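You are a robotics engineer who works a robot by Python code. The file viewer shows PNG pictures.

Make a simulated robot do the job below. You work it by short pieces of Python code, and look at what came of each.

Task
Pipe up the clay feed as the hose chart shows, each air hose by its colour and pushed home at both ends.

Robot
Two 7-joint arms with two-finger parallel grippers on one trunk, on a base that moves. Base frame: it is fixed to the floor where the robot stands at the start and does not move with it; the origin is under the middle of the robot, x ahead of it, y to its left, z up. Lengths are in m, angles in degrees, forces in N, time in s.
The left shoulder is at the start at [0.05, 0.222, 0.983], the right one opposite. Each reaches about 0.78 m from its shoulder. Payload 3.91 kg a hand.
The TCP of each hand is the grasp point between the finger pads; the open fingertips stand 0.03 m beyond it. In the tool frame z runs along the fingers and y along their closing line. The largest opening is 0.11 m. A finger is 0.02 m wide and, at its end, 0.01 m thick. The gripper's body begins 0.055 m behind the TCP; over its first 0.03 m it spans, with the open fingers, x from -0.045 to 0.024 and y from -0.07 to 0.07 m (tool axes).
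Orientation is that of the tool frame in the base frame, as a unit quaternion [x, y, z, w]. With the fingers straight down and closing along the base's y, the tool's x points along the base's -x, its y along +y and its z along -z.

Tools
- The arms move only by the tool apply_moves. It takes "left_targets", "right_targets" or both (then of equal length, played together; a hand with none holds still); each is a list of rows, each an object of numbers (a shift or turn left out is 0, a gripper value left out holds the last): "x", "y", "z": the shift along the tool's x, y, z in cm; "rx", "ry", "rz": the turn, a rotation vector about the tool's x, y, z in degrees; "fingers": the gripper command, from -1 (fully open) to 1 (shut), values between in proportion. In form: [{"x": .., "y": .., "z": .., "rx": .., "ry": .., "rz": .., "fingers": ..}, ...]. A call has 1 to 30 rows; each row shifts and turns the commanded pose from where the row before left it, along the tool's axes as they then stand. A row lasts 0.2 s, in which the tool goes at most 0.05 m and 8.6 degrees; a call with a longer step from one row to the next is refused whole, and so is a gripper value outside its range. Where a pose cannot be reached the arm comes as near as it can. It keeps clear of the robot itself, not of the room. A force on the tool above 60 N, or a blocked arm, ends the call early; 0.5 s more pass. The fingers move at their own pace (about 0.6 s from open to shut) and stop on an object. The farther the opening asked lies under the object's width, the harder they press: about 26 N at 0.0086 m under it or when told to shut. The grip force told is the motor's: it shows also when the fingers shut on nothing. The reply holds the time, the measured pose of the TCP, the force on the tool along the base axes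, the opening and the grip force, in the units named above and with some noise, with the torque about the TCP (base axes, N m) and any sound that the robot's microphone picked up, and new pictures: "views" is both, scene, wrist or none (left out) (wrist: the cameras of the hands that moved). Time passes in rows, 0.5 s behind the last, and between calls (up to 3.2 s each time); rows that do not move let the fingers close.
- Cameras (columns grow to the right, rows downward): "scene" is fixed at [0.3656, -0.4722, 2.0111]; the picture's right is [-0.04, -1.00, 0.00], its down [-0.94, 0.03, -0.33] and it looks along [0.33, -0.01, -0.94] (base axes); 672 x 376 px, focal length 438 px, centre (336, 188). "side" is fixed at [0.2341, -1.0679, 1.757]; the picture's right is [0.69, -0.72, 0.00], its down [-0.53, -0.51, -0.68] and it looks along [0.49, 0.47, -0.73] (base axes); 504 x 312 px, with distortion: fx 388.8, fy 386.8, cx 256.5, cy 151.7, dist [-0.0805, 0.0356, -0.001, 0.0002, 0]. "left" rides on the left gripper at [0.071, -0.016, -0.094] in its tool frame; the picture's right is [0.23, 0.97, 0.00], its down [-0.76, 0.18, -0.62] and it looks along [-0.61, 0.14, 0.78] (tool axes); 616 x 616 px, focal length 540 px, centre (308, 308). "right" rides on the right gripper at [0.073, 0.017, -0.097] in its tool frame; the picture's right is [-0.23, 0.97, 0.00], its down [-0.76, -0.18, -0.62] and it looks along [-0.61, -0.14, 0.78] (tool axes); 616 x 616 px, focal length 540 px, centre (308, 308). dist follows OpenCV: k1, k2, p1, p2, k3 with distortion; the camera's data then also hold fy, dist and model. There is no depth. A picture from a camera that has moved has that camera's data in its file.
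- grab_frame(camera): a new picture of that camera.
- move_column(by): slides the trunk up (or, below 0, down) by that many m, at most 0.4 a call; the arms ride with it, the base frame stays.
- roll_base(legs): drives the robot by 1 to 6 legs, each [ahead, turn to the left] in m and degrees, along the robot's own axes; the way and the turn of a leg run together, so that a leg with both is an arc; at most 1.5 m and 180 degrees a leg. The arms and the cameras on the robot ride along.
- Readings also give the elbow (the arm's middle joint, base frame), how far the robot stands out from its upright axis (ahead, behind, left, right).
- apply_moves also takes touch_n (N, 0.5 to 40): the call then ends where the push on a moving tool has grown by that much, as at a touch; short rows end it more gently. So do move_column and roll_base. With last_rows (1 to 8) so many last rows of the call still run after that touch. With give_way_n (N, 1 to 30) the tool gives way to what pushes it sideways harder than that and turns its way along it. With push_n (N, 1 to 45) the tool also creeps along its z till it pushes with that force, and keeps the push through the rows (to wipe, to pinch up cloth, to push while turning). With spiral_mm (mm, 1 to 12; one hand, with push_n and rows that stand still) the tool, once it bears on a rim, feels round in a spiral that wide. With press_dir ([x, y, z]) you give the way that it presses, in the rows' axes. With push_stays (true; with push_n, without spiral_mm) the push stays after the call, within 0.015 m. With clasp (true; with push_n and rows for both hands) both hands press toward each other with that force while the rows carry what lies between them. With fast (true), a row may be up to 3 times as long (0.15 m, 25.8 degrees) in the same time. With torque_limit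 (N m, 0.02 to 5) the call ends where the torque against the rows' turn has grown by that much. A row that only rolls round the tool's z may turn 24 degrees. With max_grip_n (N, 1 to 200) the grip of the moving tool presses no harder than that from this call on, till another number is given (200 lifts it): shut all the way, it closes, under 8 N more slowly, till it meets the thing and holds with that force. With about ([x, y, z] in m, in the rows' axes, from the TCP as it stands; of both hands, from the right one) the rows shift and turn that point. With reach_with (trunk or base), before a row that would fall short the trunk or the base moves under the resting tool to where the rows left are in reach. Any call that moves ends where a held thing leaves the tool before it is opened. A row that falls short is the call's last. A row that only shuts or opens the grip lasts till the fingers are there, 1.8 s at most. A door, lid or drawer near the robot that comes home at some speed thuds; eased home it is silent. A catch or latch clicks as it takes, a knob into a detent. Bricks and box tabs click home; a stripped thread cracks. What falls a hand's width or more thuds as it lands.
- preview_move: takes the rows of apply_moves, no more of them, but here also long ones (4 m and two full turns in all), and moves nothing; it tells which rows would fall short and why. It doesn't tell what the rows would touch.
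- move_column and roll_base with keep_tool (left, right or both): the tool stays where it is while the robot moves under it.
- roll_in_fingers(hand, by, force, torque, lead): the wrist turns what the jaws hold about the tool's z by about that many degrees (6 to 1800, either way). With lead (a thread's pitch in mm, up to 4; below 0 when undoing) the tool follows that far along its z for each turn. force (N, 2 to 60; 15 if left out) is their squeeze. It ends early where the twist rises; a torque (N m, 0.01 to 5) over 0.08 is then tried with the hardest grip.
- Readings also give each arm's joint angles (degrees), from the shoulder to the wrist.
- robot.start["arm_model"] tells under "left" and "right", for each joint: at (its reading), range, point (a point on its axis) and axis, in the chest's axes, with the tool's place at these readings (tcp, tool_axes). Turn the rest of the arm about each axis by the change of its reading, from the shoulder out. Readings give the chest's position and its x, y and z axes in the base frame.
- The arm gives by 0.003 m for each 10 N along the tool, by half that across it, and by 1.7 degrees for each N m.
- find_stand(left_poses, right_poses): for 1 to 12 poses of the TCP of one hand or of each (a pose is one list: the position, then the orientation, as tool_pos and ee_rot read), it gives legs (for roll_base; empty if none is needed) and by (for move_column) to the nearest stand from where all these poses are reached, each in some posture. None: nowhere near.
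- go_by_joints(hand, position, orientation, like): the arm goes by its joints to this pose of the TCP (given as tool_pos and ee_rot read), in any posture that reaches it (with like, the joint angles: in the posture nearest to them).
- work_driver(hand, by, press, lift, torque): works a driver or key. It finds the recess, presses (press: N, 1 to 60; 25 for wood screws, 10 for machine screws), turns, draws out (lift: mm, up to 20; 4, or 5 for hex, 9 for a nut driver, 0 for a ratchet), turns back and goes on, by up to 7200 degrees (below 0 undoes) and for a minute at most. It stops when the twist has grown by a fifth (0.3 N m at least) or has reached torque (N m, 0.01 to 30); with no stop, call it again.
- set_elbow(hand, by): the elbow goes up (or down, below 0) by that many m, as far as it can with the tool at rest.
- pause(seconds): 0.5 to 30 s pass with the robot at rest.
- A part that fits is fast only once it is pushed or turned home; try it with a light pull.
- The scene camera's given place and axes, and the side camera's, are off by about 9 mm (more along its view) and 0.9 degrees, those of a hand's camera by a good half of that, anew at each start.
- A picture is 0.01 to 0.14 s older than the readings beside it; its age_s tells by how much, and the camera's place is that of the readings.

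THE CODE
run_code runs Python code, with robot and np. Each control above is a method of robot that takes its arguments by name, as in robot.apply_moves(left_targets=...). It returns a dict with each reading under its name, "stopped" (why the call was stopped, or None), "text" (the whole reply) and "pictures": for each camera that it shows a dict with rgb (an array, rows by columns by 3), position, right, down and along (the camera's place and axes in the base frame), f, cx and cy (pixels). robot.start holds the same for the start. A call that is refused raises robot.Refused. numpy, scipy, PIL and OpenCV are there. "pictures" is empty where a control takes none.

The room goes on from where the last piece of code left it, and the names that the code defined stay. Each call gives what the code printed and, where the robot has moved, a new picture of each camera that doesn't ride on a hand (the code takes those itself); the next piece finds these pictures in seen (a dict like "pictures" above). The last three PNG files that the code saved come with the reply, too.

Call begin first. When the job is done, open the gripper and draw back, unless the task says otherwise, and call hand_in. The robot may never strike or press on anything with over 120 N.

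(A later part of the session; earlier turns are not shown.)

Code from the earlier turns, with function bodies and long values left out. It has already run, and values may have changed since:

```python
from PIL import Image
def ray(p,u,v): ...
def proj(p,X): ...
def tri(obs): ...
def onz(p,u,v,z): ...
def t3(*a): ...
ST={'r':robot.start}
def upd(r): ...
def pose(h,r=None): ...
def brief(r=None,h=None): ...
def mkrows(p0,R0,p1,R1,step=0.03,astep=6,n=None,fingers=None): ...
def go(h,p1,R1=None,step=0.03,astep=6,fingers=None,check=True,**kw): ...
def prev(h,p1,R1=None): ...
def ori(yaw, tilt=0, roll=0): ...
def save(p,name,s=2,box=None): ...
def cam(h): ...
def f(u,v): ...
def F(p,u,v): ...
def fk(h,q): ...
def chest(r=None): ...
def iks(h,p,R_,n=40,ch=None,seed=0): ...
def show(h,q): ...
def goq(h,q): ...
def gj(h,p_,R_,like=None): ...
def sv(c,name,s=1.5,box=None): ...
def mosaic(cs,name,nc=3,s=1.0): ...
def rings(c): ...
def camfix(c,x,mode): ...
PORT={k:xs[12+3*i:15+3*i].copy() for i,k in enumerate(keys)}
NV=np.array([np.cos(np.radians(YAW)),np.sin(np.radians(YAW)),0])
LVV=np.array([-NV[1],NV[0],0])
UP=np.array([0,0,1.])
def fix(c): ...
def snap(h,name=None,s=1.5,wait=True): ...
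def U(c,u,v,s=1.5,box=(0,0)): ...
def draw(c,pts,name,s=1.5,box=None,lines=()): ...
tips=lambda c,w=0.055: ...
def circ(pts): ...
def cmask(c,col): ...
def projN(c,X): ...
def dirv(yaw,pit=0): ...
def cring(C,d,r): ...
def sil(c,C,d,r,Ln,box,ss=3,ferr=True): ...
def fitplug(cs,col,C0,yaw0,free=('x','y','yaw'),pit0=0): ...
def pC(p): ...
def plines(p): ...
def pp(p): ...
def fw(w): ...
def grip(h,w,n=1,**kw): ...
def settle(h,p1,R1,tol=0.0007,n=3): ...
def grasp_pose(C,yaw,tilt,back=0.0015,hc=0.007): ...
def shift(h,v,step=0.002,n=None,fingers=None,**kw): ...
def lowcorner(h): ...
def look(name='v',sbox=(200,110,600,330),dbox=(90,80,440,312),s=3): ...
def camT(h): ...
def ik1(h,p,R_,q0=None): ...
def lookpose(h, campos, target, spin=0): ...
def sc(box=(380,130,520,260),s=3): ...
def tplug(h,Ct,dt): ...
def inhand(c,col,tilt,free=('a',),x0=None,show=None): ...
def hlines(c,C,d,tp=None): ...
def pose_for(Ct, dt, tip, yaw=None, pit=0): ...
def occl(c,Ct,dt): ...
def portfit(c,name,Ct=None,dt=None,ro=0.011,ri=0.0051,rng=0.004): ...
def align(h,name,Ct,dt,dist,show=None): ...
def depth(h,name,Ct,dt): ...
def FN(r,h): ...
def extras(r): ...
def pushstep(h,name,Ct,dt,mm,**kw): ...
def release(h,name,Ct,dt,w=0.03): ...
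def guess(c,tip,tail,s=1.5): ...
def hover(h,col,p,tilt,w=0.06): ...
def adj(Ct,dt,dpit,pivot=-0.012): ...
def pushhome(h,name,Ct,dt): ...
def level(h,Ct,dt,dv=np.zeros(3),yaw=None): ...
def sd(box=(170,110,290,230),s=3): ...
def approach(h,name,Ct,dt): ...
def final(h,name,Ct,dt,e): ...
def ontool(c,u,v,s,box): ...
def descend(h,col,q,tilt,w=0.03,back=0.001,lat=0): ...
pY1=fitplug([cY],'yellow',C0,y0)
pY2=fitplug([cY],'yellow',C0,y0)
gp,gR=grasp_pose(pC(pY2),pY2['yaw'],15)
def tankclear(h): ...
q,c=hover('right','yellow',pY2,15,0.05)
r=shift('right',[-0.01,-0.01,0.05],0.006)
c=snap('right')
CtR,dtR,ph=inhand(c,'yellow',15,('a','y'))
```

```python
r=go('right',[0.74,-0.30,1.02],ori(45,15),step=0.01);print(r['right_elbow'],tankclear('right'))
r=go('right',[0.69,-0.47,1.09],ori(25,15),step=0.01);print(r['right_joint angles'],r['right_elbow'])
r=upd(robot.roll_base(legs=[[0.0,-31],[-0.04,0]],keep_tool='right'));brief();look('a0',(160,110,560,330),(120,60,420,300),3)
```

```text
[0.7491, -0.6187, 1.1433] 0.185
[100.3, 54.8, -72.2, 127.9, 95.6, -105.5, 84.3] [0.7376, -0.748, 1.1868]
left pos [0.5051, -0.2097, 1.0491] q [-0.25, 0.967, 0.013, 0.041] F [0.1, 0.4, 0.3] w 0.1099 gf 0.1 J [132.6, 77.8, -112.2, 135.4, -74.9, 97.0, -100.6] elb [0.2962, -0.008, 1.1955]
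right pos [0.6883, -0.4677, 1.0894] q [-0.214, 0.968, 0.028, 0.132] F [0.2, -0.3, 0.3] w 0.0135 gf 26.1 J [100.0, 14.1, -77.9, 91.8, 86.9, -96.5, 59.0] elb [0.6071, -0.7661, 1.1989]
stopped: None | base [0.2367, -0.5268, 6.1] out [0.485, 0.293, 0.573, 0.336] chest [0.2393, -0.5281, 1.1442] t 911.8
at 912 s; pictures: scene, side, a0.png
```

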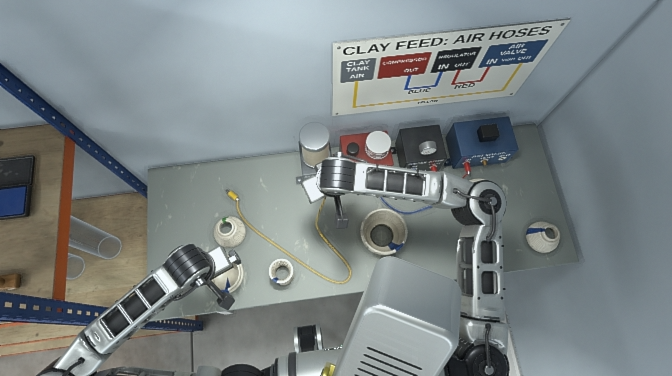

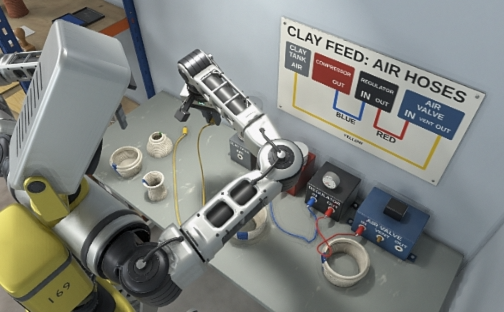

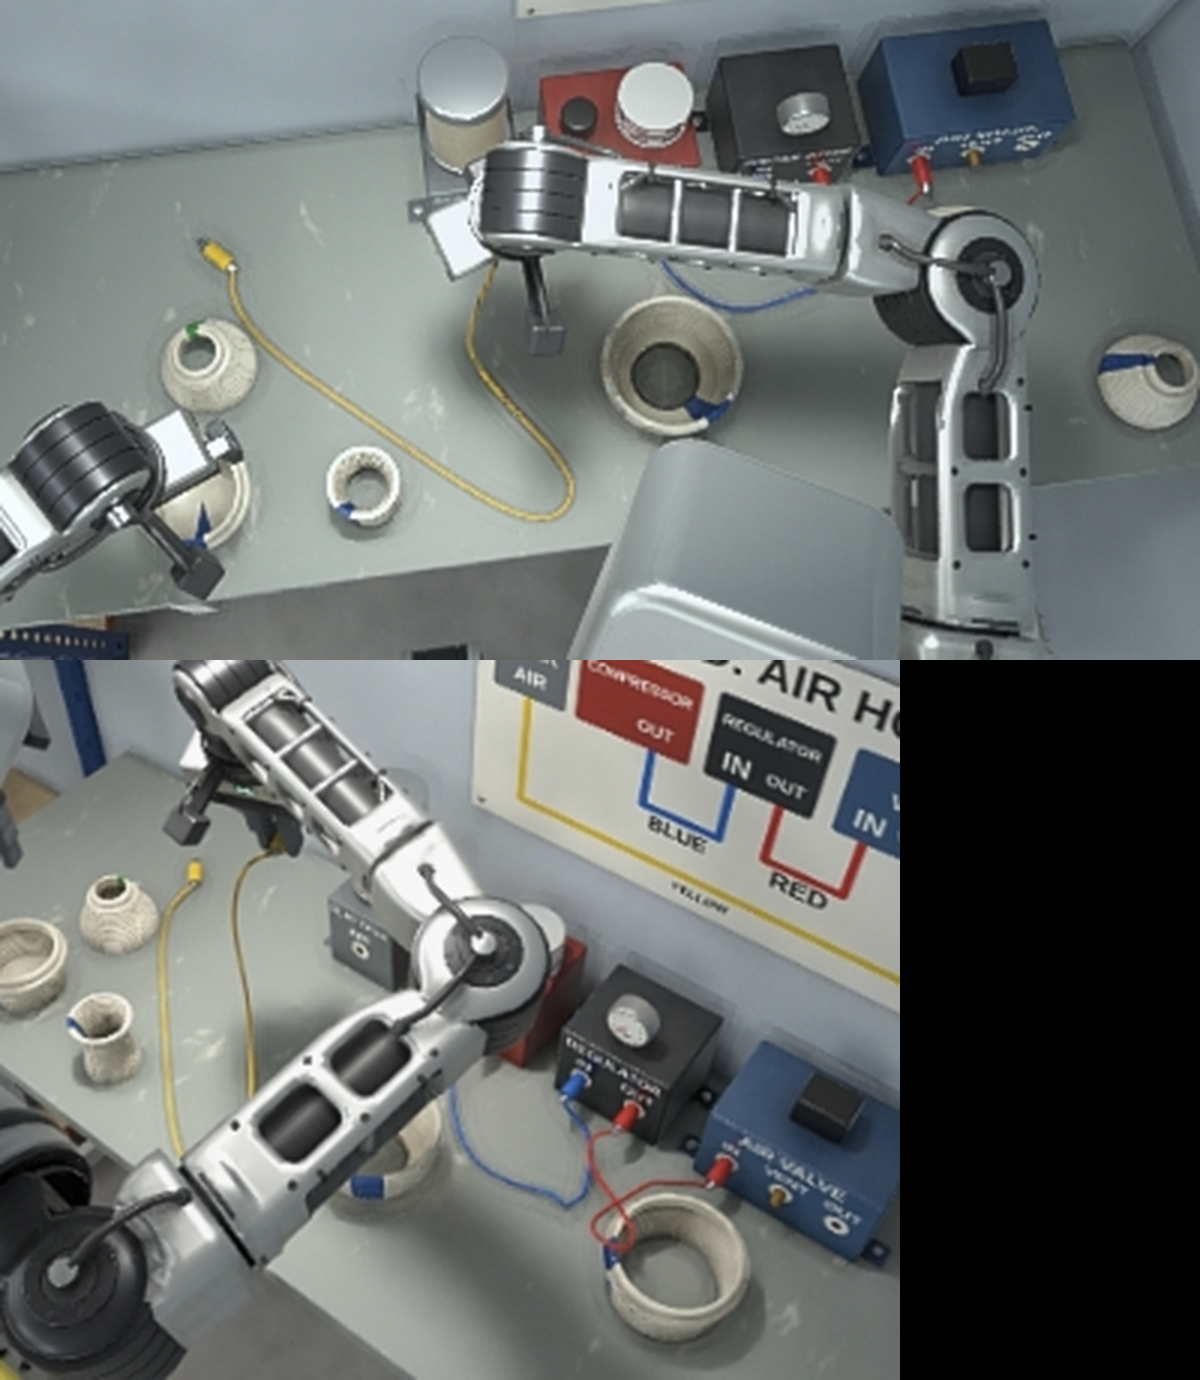

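```python
for p_,yw in (([0.655,-0.55,1.17],15),([0.62,-0.69,1.14],0),([0.59,-0.82,1.04],-15)):
    tx=prev('right',p_,ori(yw,12))
    if 'every row' not in tx: print(tx);break
    r=go('right',p_,ori(yw,12),step=0.009);print(r['right_joint angles'],r['right_elbow'])
look('a0',(160,110,560,330),(120,60,420,300),3)
gp,gR=grasp_pose(pC(pY1),pY1['yaw'],18)
go('left',gp+UP*0.17,gR);c=snap('left');p=fitplug([c],'yellow',pC(pY1),pY1['yaw']);print(pp(p));draw(c,[],'a1',1.3,None,plines(p))
print(gp+gR.apply(camT('left')[0]),gp+gR.apply([0.024,0.07,-0.055]))
```

```text
[115.5, 26.3, -79.6, 98.1, 105.4, -102.6, 66.4] [0.5711, -0.8294, 1.2641]
[114.1, 53.3, -79.1, 119.6, 106.3, -105.2, 75.3] [0.5135, -0.9517, 1.2282]
[102.6, 86.4, -83.1, 134.8, 93.1, -98.8, 69.2] [0.3824, -1.0298, 1.1533]
{'x': 0.7687, 'y': -0.1907, 'z': 0.788, 'yaw': 48.6213, 'pit': 0.0, 'r': 0.0075, 'L': 0.028}
[ 0.708  -0.292   0.8914] [ 0.6835 -0.1816  0.8575]
at 926 s; pictures: scene, side, a0.png, a1.png
```

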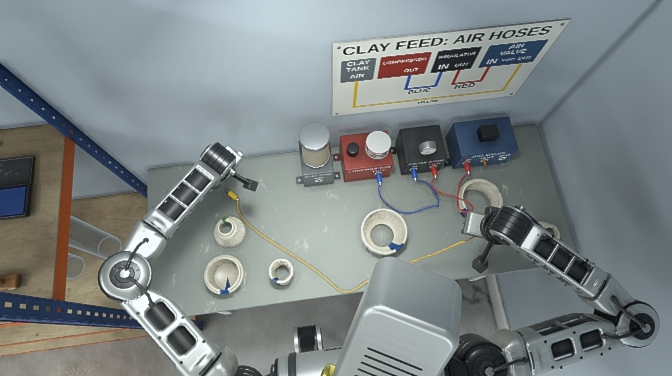

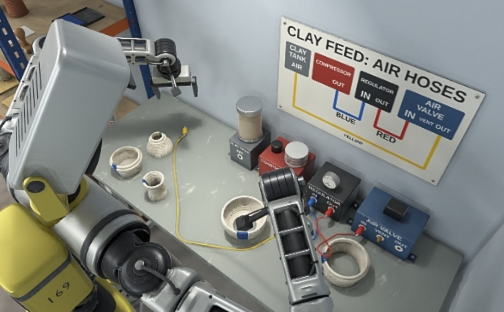

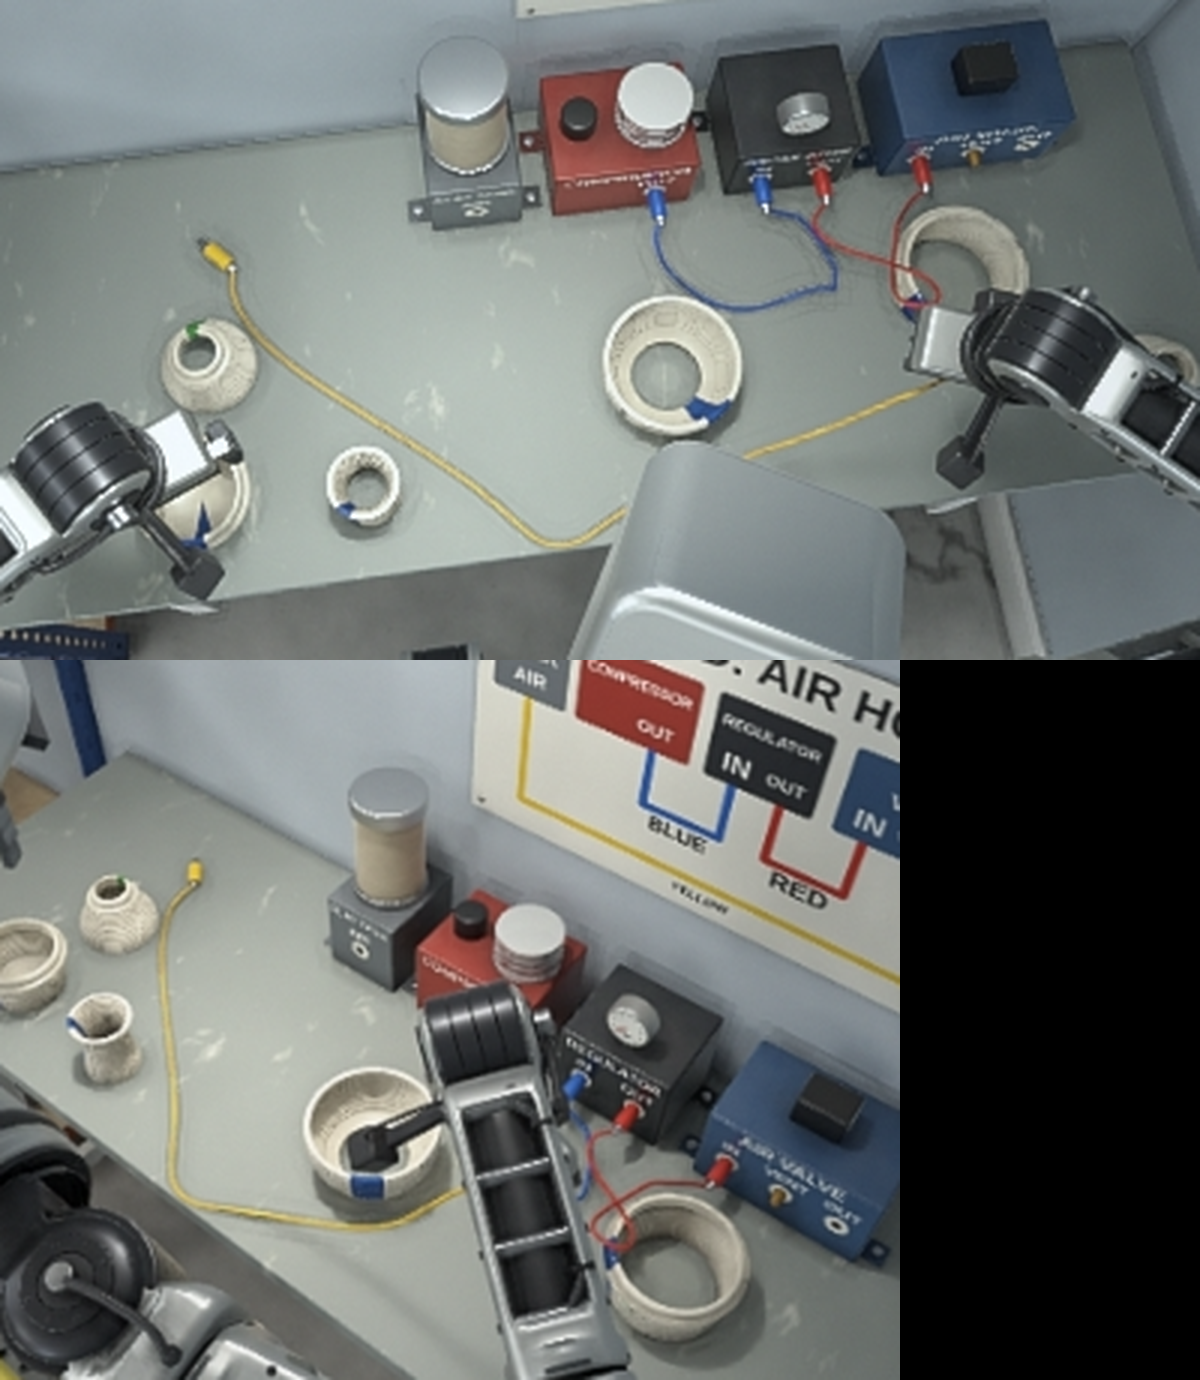

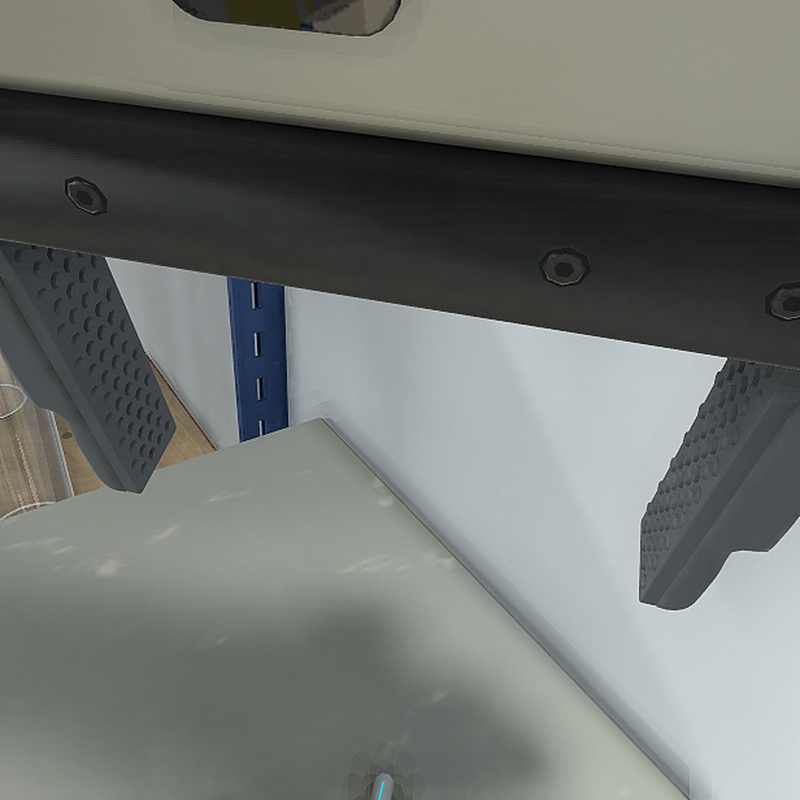

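```python
q,c=hover('left','yellow',pY1,17,0.05)
c=descend('left','yellow',q,17,w=0.03,back=0.001)
r=shift('left',[0,-0.01,0.05],0.006);c=snap('left');CtL,dtL,ph=inhand(c,'yellow',17,('a','y'));draw(c,[],'a0',3,(120,220,560,520),hlines(c,CtL,dtL));brief(h='left')
```

```text
{'x': 0.7698, 'y': -0.1896, 'z': 0.788, 'yaw': 49.2947, 'pit': 0.0, 'r': 0.0075, 'L': 0.028}
{'x': 0.7698, 'y': -0.1903, 'z': 0.788, 'yaw': 48.2425, 'pit': 0.0, 'r': 0.0075, 'L': 0.028} corr [ 0.     -0.0008 -0.0219]
touch [0.4, -0.6, -0.4] 0.7797939033179297
w 0.0137 25.9 [0.2, 0.0, 0.0]
inhand {'a': 0.0097, 'u': 0.007, 'y': 0.0009, 'pit': 0.0} 827
left pos [0.7654, -0.2073, 0.8613] q [-0.404, 0.903, 0.058, 0.132] F [-0.6, -0.1, -0.2] w 0.0137 gf 25.9 J [96.2, 35.2, -119.8, 78.8, -97.4, 64.2, -90.2] elb [0.4993, -0.1174, 1.1578]
stopped: None | base [0.2366, -0.5268, 6.1] out [0.601, 0.293, 0.453, 0.581] chest [0.2386, -0.5271, 1.1424] t 941.9
   left_mean force : [-0.02, -0.15, 0.19]
   right_mean force : [-0.07, 0.04, -0.42]
at 942 s; pictures: scene, side, a0.png
```

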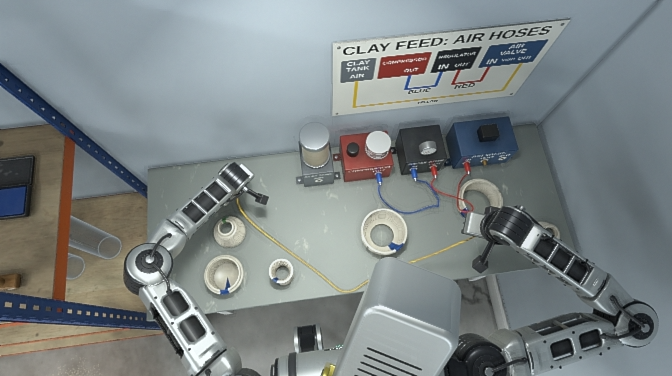

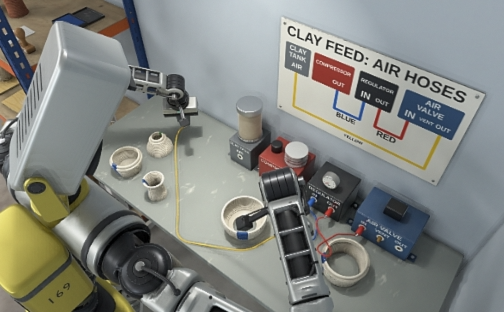

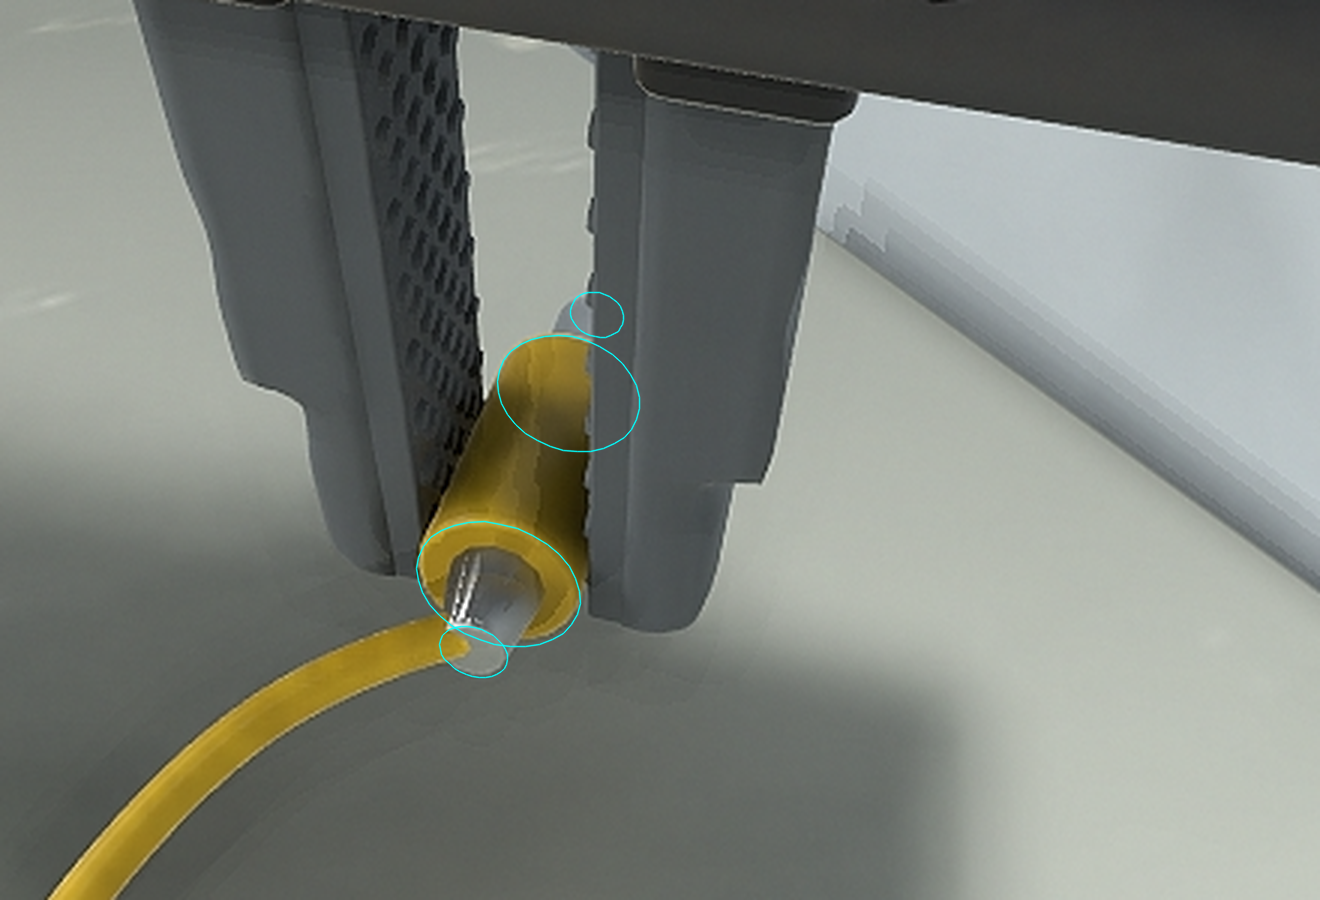

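```python
def go2(pl,Rl,pr,Rr,step=0.008,**kw):
    a,A=pose('left');b,B=pose('right');pl=np.array(pl);pr=np.array(pr)
    n=int(max(np.linalg.norm(pl-a)/step,np.linalg.norm(pr-b)/step,np.degrees((A.inv()*Rl).magnitude())/3,np.degrees((B.inv()*Rr).magnitude())/3))+1
    n=min(n,30);rl=mkrows(a,A,pl,Rl,n=n);rr=mkrows(b,B,pr,Rr,n=n)
    tx=robot.preview_move(left_targets=rl,right_targets=rr);tx=tx['text'] if isinstance(tx,dict) else tx
    if 'every row' not in tx: print(tx);return None
    r=upd(robot.apply_moves(left_targets=rl,right_targets=rr,**kw));print(r['stopped'],r['left_force'],r['right_force'],r['right_joint angles'],r['right_elbow']);return r
ims=[]
for a,b in ((([0.75,-0.30,0.95],ori(30,17)),([0.60,-0.92,1.02],ori(-15,15))),(([0.745,-0.41,0.95],ori(12,17)),([0.67,-1.0,0.97],ori(-5,15))),(([0.74,-0.45,0.90],ori(6,17)),([0.77,-1.0,0.93],ori(6,15)))):
    r=go2(*a,*b,touch_n=4)
    if r is None or r['stopped']:break
    ims.append(sc((200,120,600,320),2))
Image.fromarray(np.vstack(ims)).save('a0.png');look('a1',(200,110,600,330),(120,60,440,310),3)
```

```text
None [1.0, -0.4, 0.4] [-0.1, 0.2, -0.2] [98.3, 101.5, -83.7, 127.2, 86.5, -92.1, 46.2] [0.3065, -1.039, 1.1377]
None [0.3, -0.5, -1.2] [0.8, 0.9, -0.3] [91.3, 95.4, -89.2, 102.0, 85.7, -77.7, 18.5] [0.336, -1.0419, 1.1419]
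None [-0.8, 0.1, -0.4] [-0.9, -0.4, 0.3] [85.3, 75.7, -90.2, 75.7, 89.8, -70.2, 0.6] [0.4375, -1.0163, 1.1351]
at 957 s; pictures: scene, side, a0.png, a1.png
```

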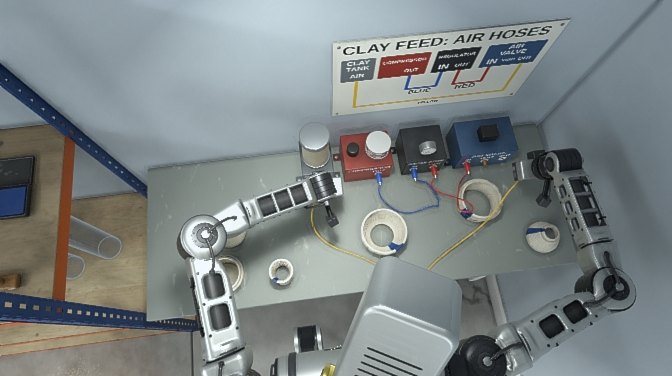

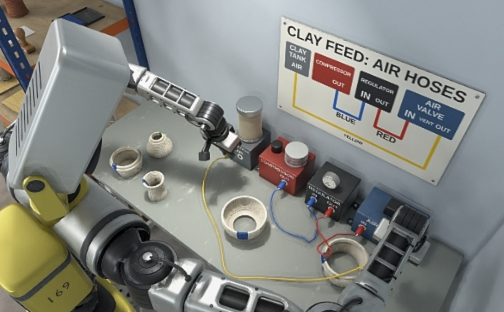

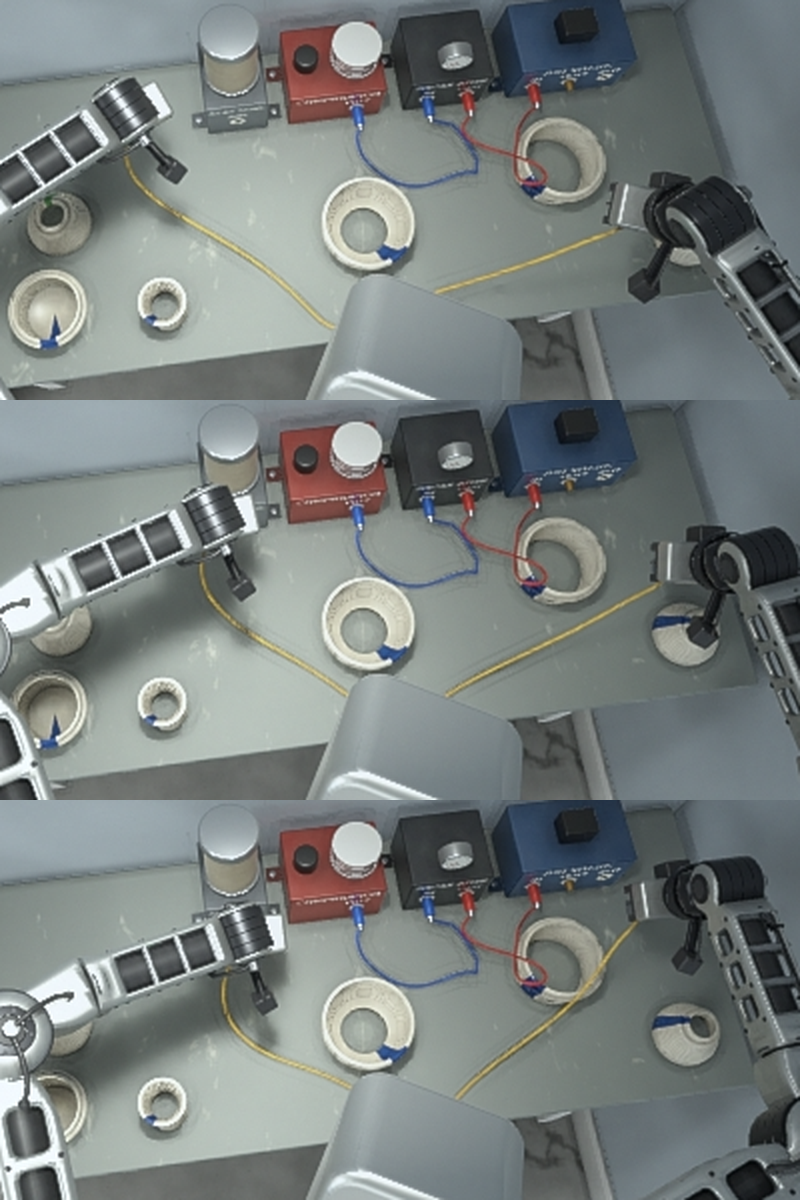

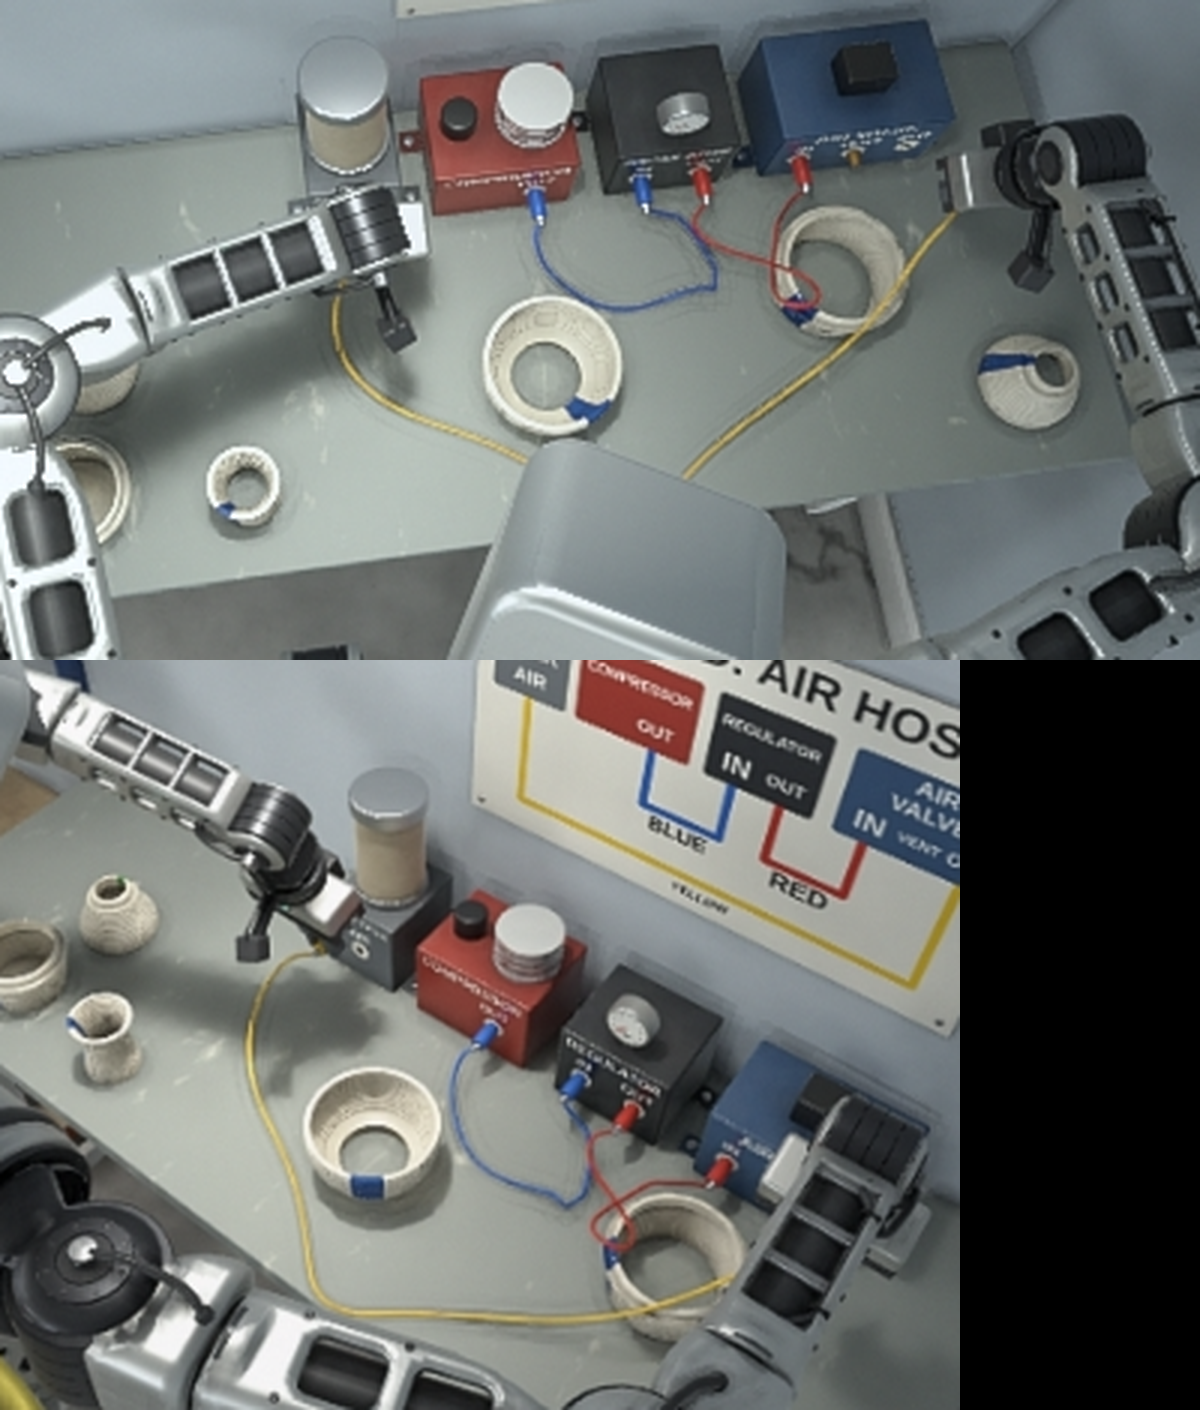

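```python
c=snap('left');CtL,dtL,ph=inhand(c,'yellow',17,('a','y'))
e=approach('left','tank',CtL,dtL);brief(h='left')
```

```text
inhand {'a': 0.0097, 'u': 0.007, 'y': 0.0008, 'pit': 0.0} 841
ring [ 0.9823  0.0008 -0.0002] port-tip: ahead 14.7 left -1.2 up -1.1 mm yaw 6.0 pitch -0.3
ring [0.909  0.0006 0.0004] port-tip: ahead 2.6 left 1.6 up 1.5 mm yaw 6.2 pitch -0.3
left pos [0.7584, -0.4513, 0.8497] q [-0.053, 0.988, 0.009, 0.145] F [-0.3, -0.4, 0.5] w 0.0137 gf 25.9 J [92.1, 9.2, -116.0, 78.2, -100.0, 60.1, -105.2] elb [0.5583, -0.2394, 1.1491]
stopped: None | base [0.2366, -0.5268, 6.1] out [0.55, 0.293, 0.322, 0.582] chest [0.2388, -0.5285, 1.1455] t 963.9
   left_mean force : [0.28, 0.16, -0.16]
   right_mean force : [-0.09, 0.22, -0.63]
at 964 s; pictures: scene, side, a0.png
```

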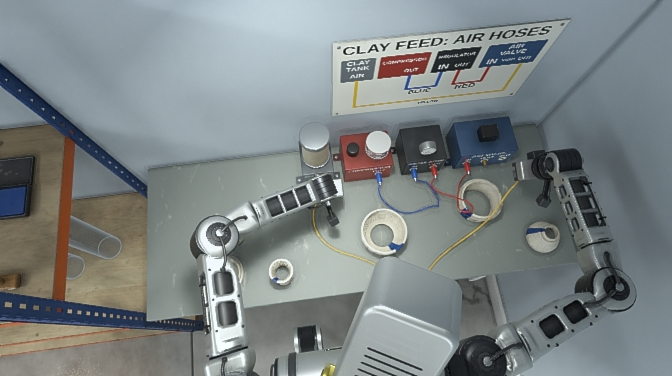

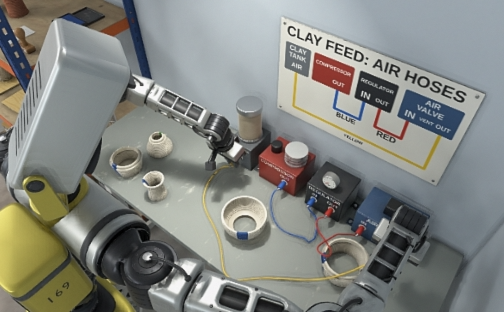

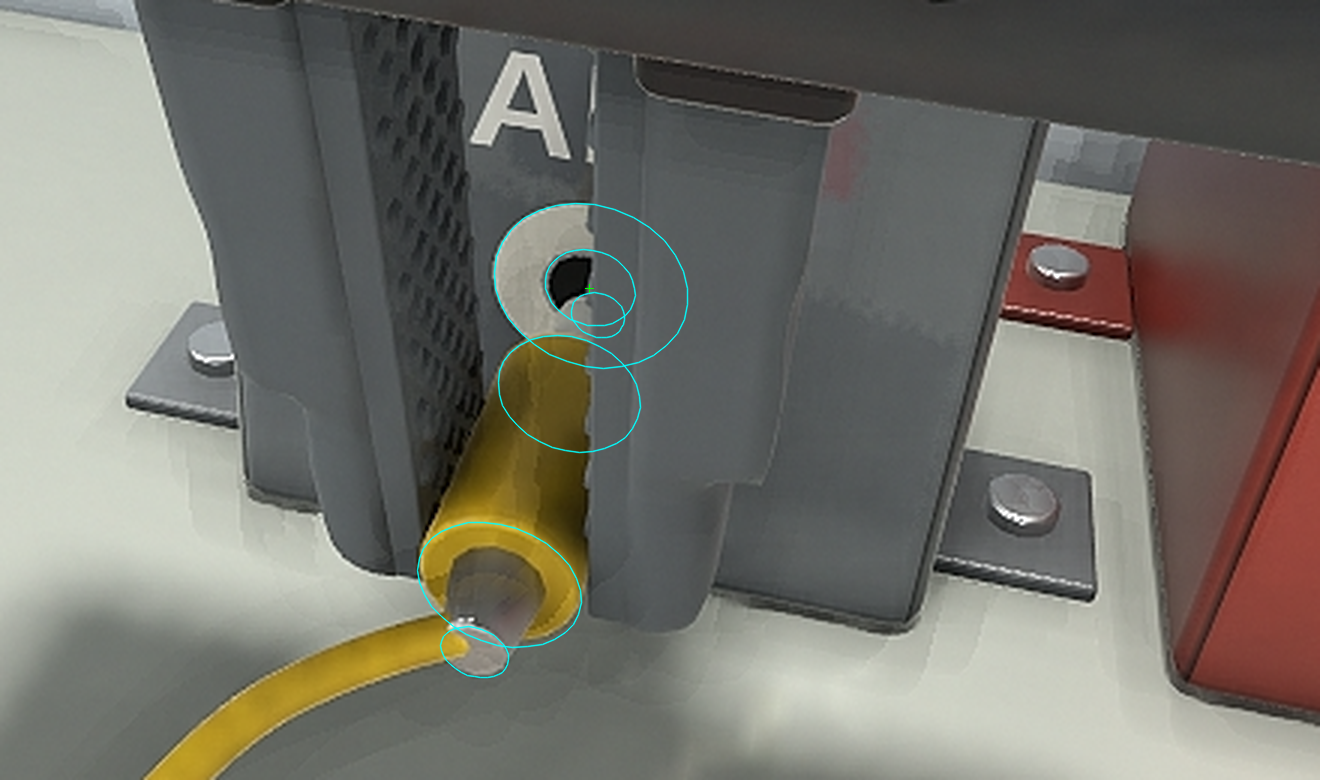

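```python
print(final('left','tank',CtL,dtL,e))
```

```text
ring [ 0.97    0.0002 -0.001 ] port-tip: ahead 4.2 left 0.5 up -1.1 mm yaw 6.1 pitch -0.2
ring [ 0.9563  0.0006 -0.0016] port-tip: ahead 3.2 left 0.6 up -0.1 mm yaw 6.2 pitch -0.3
depth [-0.2 -0.1 -0.9] F [-0.   0.3 -0.1] T [0.03, 0.01, 0.02] w 0.0137  
depth [-0.6  0.4  0.6] F [-0.1 -0.2 -0. ] T [-0.01, 0.02, 0.04] w 0.0137  
depth [ 2.7 -0.6 -0.6] F [ 0.4  0.2 -0.6] T [-0.02, 0.05, -0.02] w 0.0137  
depth [ 3.5  0.7 -1.3] F [-1.8  1.2 -2.8] T [0.0, 0.11, 0.05] w 0.0137  
depth [ 4.1  0.3 -1.1] F [-4.   1.9 -0.8] T [0.02, 0.1, 0.05] w 0.0137  
depth [ 8.4  1.8 -1.4] F [-3.1  1.4 -3. ] T [0.06, 0.17, 0.09] w 0.0137  
depth [ 8.1  0.9 -2.3] F [-4.3  2.3 -0.7] T [0.01, 0.13, 0.07] w 0.0137  
depth [ 8.  -0.1 -1.3] F [-5.6  2.5 -0.5] T [0.05, 0.18, 0.12] w 0.0137  
depth [ 8.2 -0.  -1.3] F [-7.2  2.9  0.1] T [0.06, 0.15, 0.09] w 0.0137  
depth [11.4  1.  -1.1] F [-9.8  3.4 -1. ] T [0.07, 0.26, 0.15] w 0.0137  
depth [11.5  0.9 -1.1] F [-10.8   4.   -1.1] T [0.07, 0.27, 0.17] w 0.0137  
depth [13.1 -0.1 -1.9] F [-8.8  3.1 -3.4] T [0.05, 0.28, 0.07] w 0.0137  {'heard': 'snap'}
depth [13.6  0.6 -1.6] F [-9.4  1.8 -3.3] T [-0.07, 0.28, 0.04] w 0.0137  
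depth [14.5  1.2 -1.4] F [-10.7   3.5  -2.8] T [0.05, 0.28, 0.09] w 0.0137  
depth [14.5  1.2 -1.4] F [-12.9   4.3  -2.4] T [0.02, 0.32, 0.11] w 0.0137  
depth [14.5  1.2 -1.5] F [-18.2   5.3  -1.6] T [0.09, 0.35, 0.16] w 0.0137  
left pos [0.7756, -0.4476, 0.8499] q [-0.053, 0.989, 0.013, 0.137] F [-18.7, 3.0, -2.6] w 0.0137 gf 26.4 J [90.6, 7.5, -114.8, 70.9, -97.0, 60.8, -111.5] elb [0.5573, -0.2521, 1.1397]
stopped: None | base [0.2365, -0.5268, 6.1] out [0.57, 0.293, 0.315, 0.581] chest [0.2367, -0.5262, 1.1474] t 987.5
   left_mean force : [-18.97, 3.59, -1.58]
   right_mean force : [-0.06, 0.2, 0.26]
True
at 988 s; pictures: scene, side, a1.png
```

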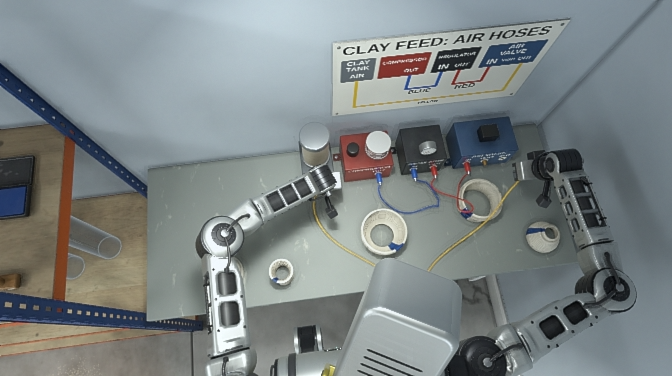

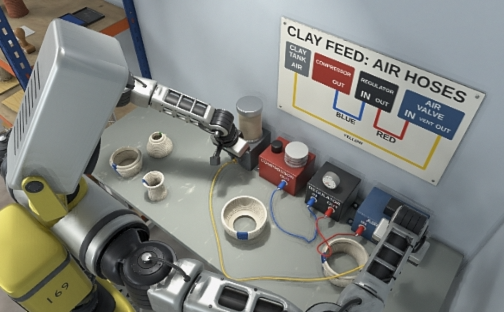

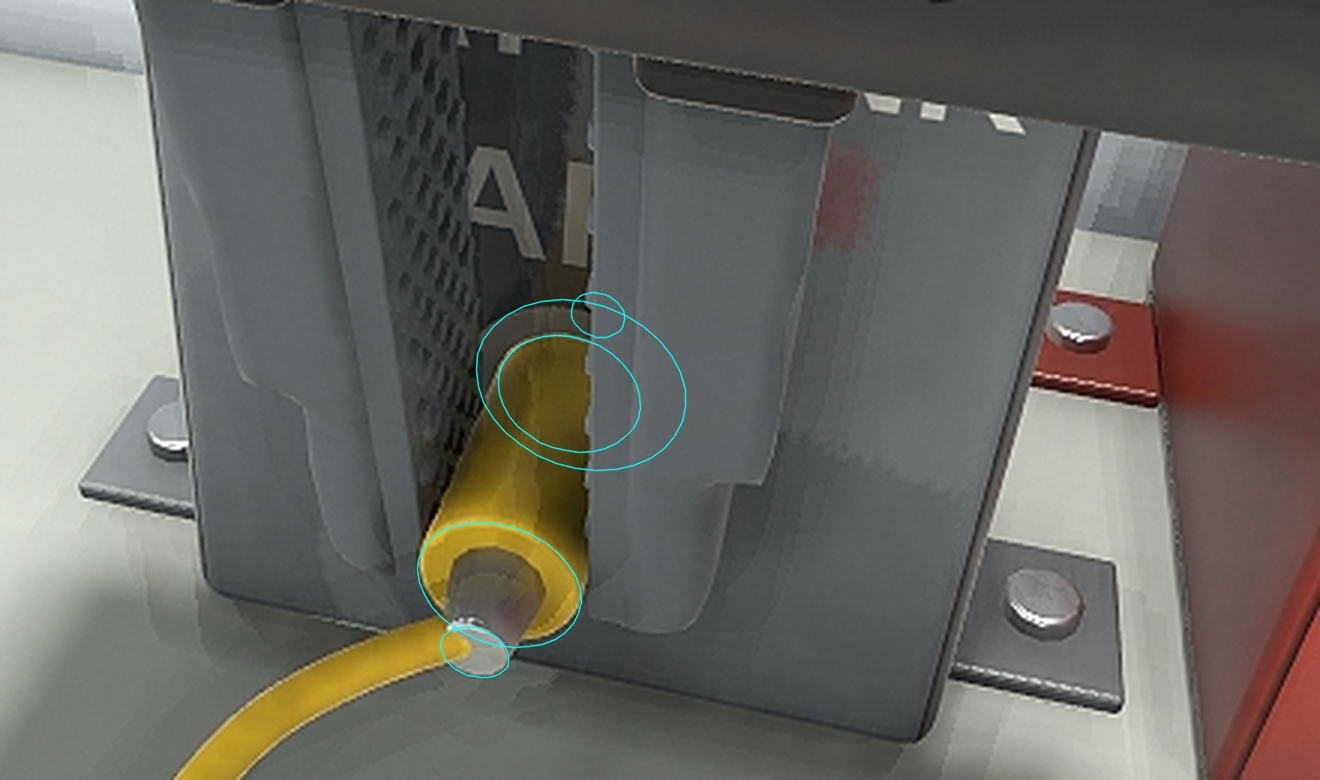

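```python
release('left','tank',CtL,dtL,0.028)
go('left',[0.66,-0.36,1.03],ori(10,12),fingers=-1)
for p_ in ([0.715,-1.015,0.93],[0.715,-1.018,0.86],[0.78,-1.008,0.853]):
    r=go('right',p_,ori(6,15),step=0.006,touch_n=3);print(r['right_elbow'])
    if r['stopped']:break
c=snap('right','a1',1.3);CtR,dtR,ph=inhand(c,'yellow',15,('a','y'));look('a0',(400,110,600,300),(250,170,440,312),4)
```

```text
depth [14.4  1.2 -1.5] F [-10.8   3.5  -3. ] T [0.06, 0.33, 0.07] w 0.0137  
depth [14.5  1.1 -1.4] F [-4.3  3.1 -4.2] T [0.04, 0.21, 0.09] w 0.0137  
depth [14.4  1.1 -1.4] F [-0.3  2.3 -5.2] T [0.06, 0.14, 0.09] w 0.0137  
[0.3817, -1.0337, 1.145]
[0.3908, -1.0303, 1.1311]
go err right 0.0042 0.2
[0.4521, -1.0058, 1.1217]
inhand {'a': 0.014, 'u': 0.007, 'y': -0.0004, 'pit': 0.0} 973
at 1008 s; pictures: scene, side, a1.png, a0.png
```

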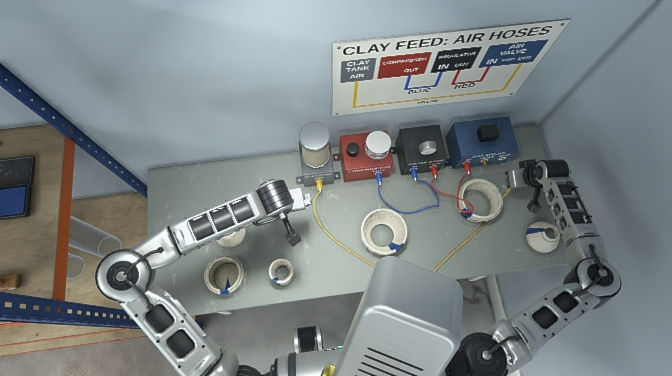

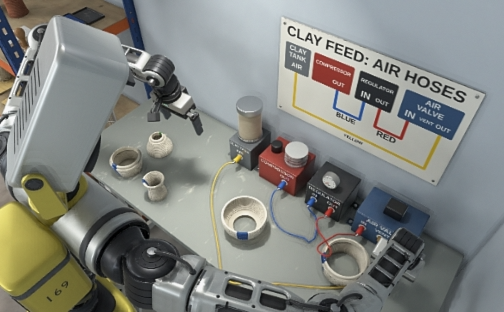

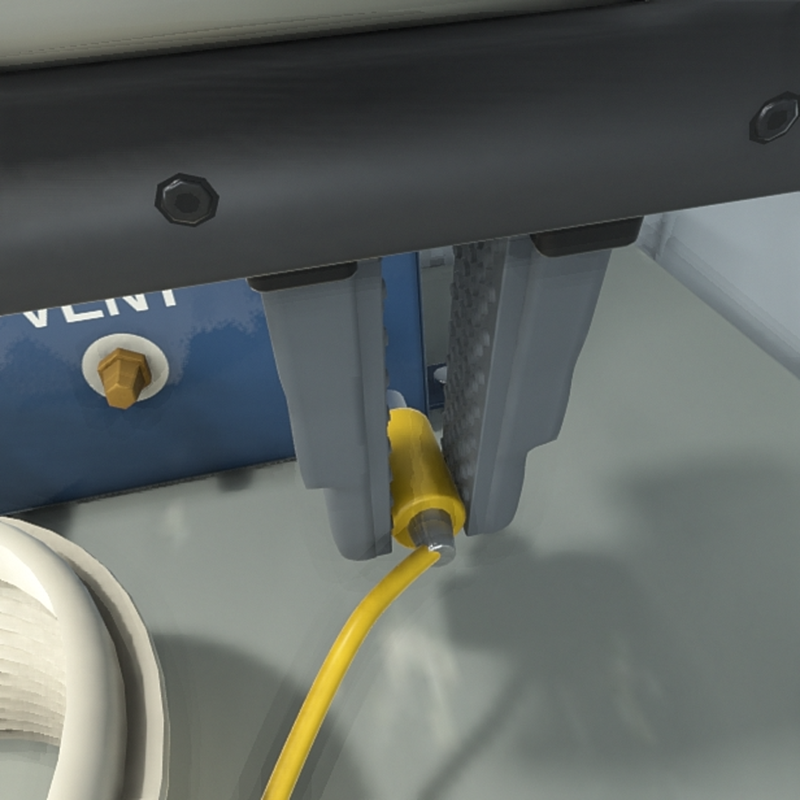

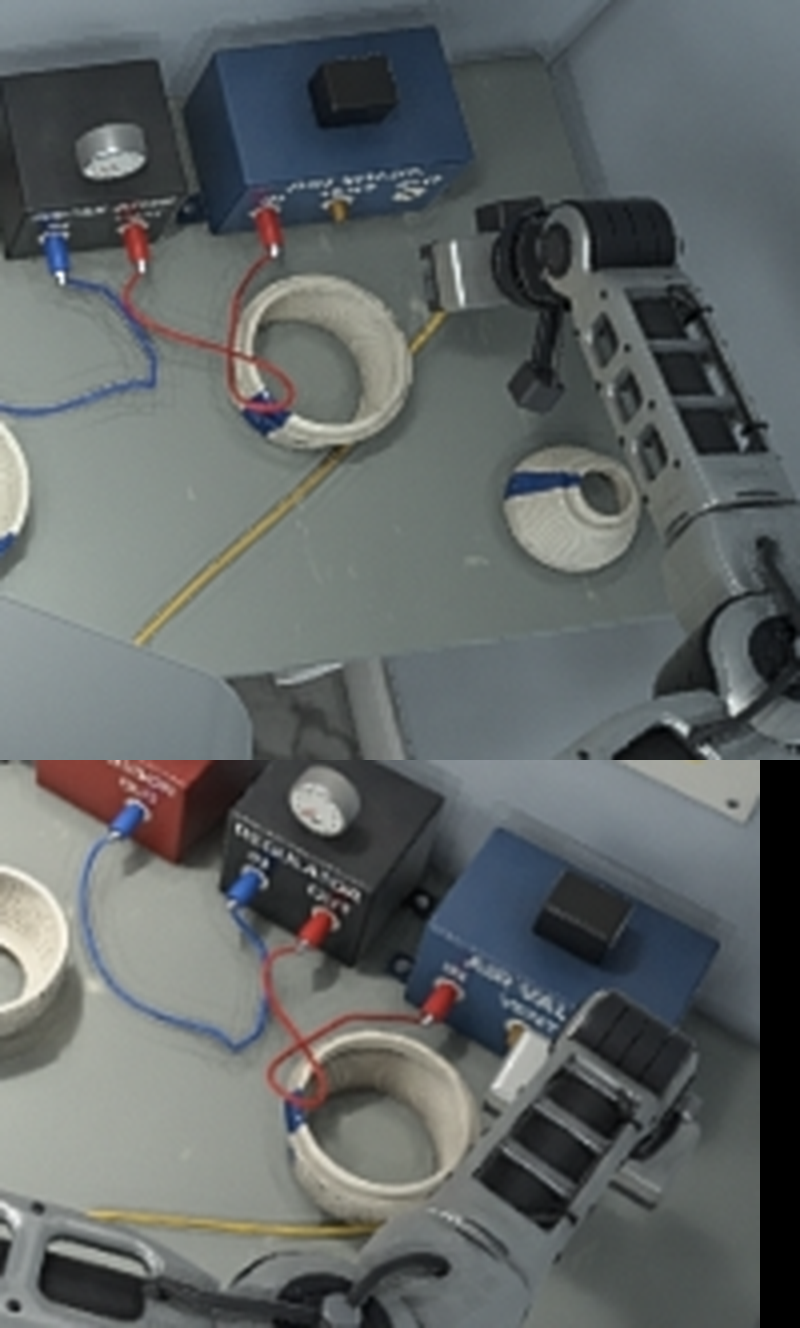

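```python
p_,R_=pose_for(CtR,dtR,PORT['vout']-NV*0.014)
go('right',p_,R_,step=0.004,touch_n=4)
e=align('right','vout',CtR,dtR,0.004);shift('right',e,0.002,touch_n=3)
e=align('right','vout',CtR,dtR,0.004,'a0')
if np.abs([e@LVV,e@UP]).max()<0.0025: print(final('right','vout',CtR,dtR,e))
```

```text
ring [ 0.9647 -0.0004 -0.0026] port-tip: ahead 12.5 left -2.9 up -3.3 mm yaw 5.9 pitch -0.0
ring [ 0.9507 -0.0006 -0.0014] port-tip: ahead 3.8 left 1.5 up 0.9 mm yaw 5.9 pitch -0.0
ring [ 0.908  -0.001  -0.0002] port-tip: ahead 2.6 left -0.2 up -0.2 mm yaw 5.9 pitch -0.0
depth [-0.1 -0.6 -0.7] F [-0.2 -0.4 -0.4] T [-0.01, 0.0, -0.01] w 0.0135  
depth [ 1.6 -0.7 -1.1] F [ 0.3  0.3 -0.4] T [0.0, -0.01, -0.01] w 0.0135  
depth [ 3.9 -0.5 -1.1] F [-0.6 -0.5 -0.7] T [-0.02, 0.05, -0.03] w 0.0135  
depth [ 4.2 -1.  -0.6] F [-3.3  0.   0.1] T [0.02, 0.07, 0.02] w 0.0135  
depth [ 7.2 -0.6 -2.6] F [-3.1  0.5 -0.3] T [-0.01, 0.03, -0.02] w 0.0135  
depth [ 7.5 -0.8 -1.8] F [-3.1  0.1  0.2] T [-0.02, 0.11, 0.04] w 0.0135  
depth [ 7.8 -0.7 -1.8] F [-4.6  0.4  0.5] T [-0.05, 0.07, 0.01] w 0.0135  
depth [10.  -1.3 -1.2] F [-7.1  0.5  0.8] T [0.04, 0.14, 0.0] w 0.0135  
depth [10.5  0.2 -1.6] F [-9.   2.1  2.7] T [0.03, 0.13, 0.12] w 0.0135  
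depth [10.7  0.2 -1.6] F [-9.4  0.9  1.2] T [-0.02, 0.18, 0.02] w 0.0135  
depth [11.4 -0.9 -1.7] F [-9.3  2.8  0.9] T [0.07, 0.19, 0.11] w 0.0135  
depth [11.6 -0.9 -1.7] F [-8.6  2.5  0. ] T [0.08, 0.17, 0.1] w 0.0135  
depth [14.4 -0.1 -1.4] F [-9.5  1.3 -0.4] T [0.0, 0.2, 0.03] w 0.0135  {'heard': 'snap'}
depth [14.5 -0.2 -1.4] F [-13.9   2.7   2. ] T [0.06, 0.21, 0.1] w 0.0135  
depth [14.5 -0.2 -1.4] F [-18.4   3.8   1. ] T [0.07, 0.28, 0.1] w 0.0135  
right pos [0.8312, -0.9946, 0.85] q [-0.053, 0.991, 0.009, 0.12] F [-19.9, 1.7, 1.8] w 0.0135 gf 26.2 J [74.9, 56.6, -89.3, 46.5, 95.3, -62.3, -11.5] elb [0.5143, -0.961, 1.1049]
stopped: None | base [0.2365, -0.5268, 6.1] out [0.569, 0.293, 0.445, 0.585] chest [0.2377, -0.5284, 1.1516] t 1033.3
   left_mean force : [0.06, -0.27, 0.29]
   right_mean force : [-19.21, 2.44, 0.89]
True
at 1033 s; pictures: scene, side, a0.png, a1.png
```

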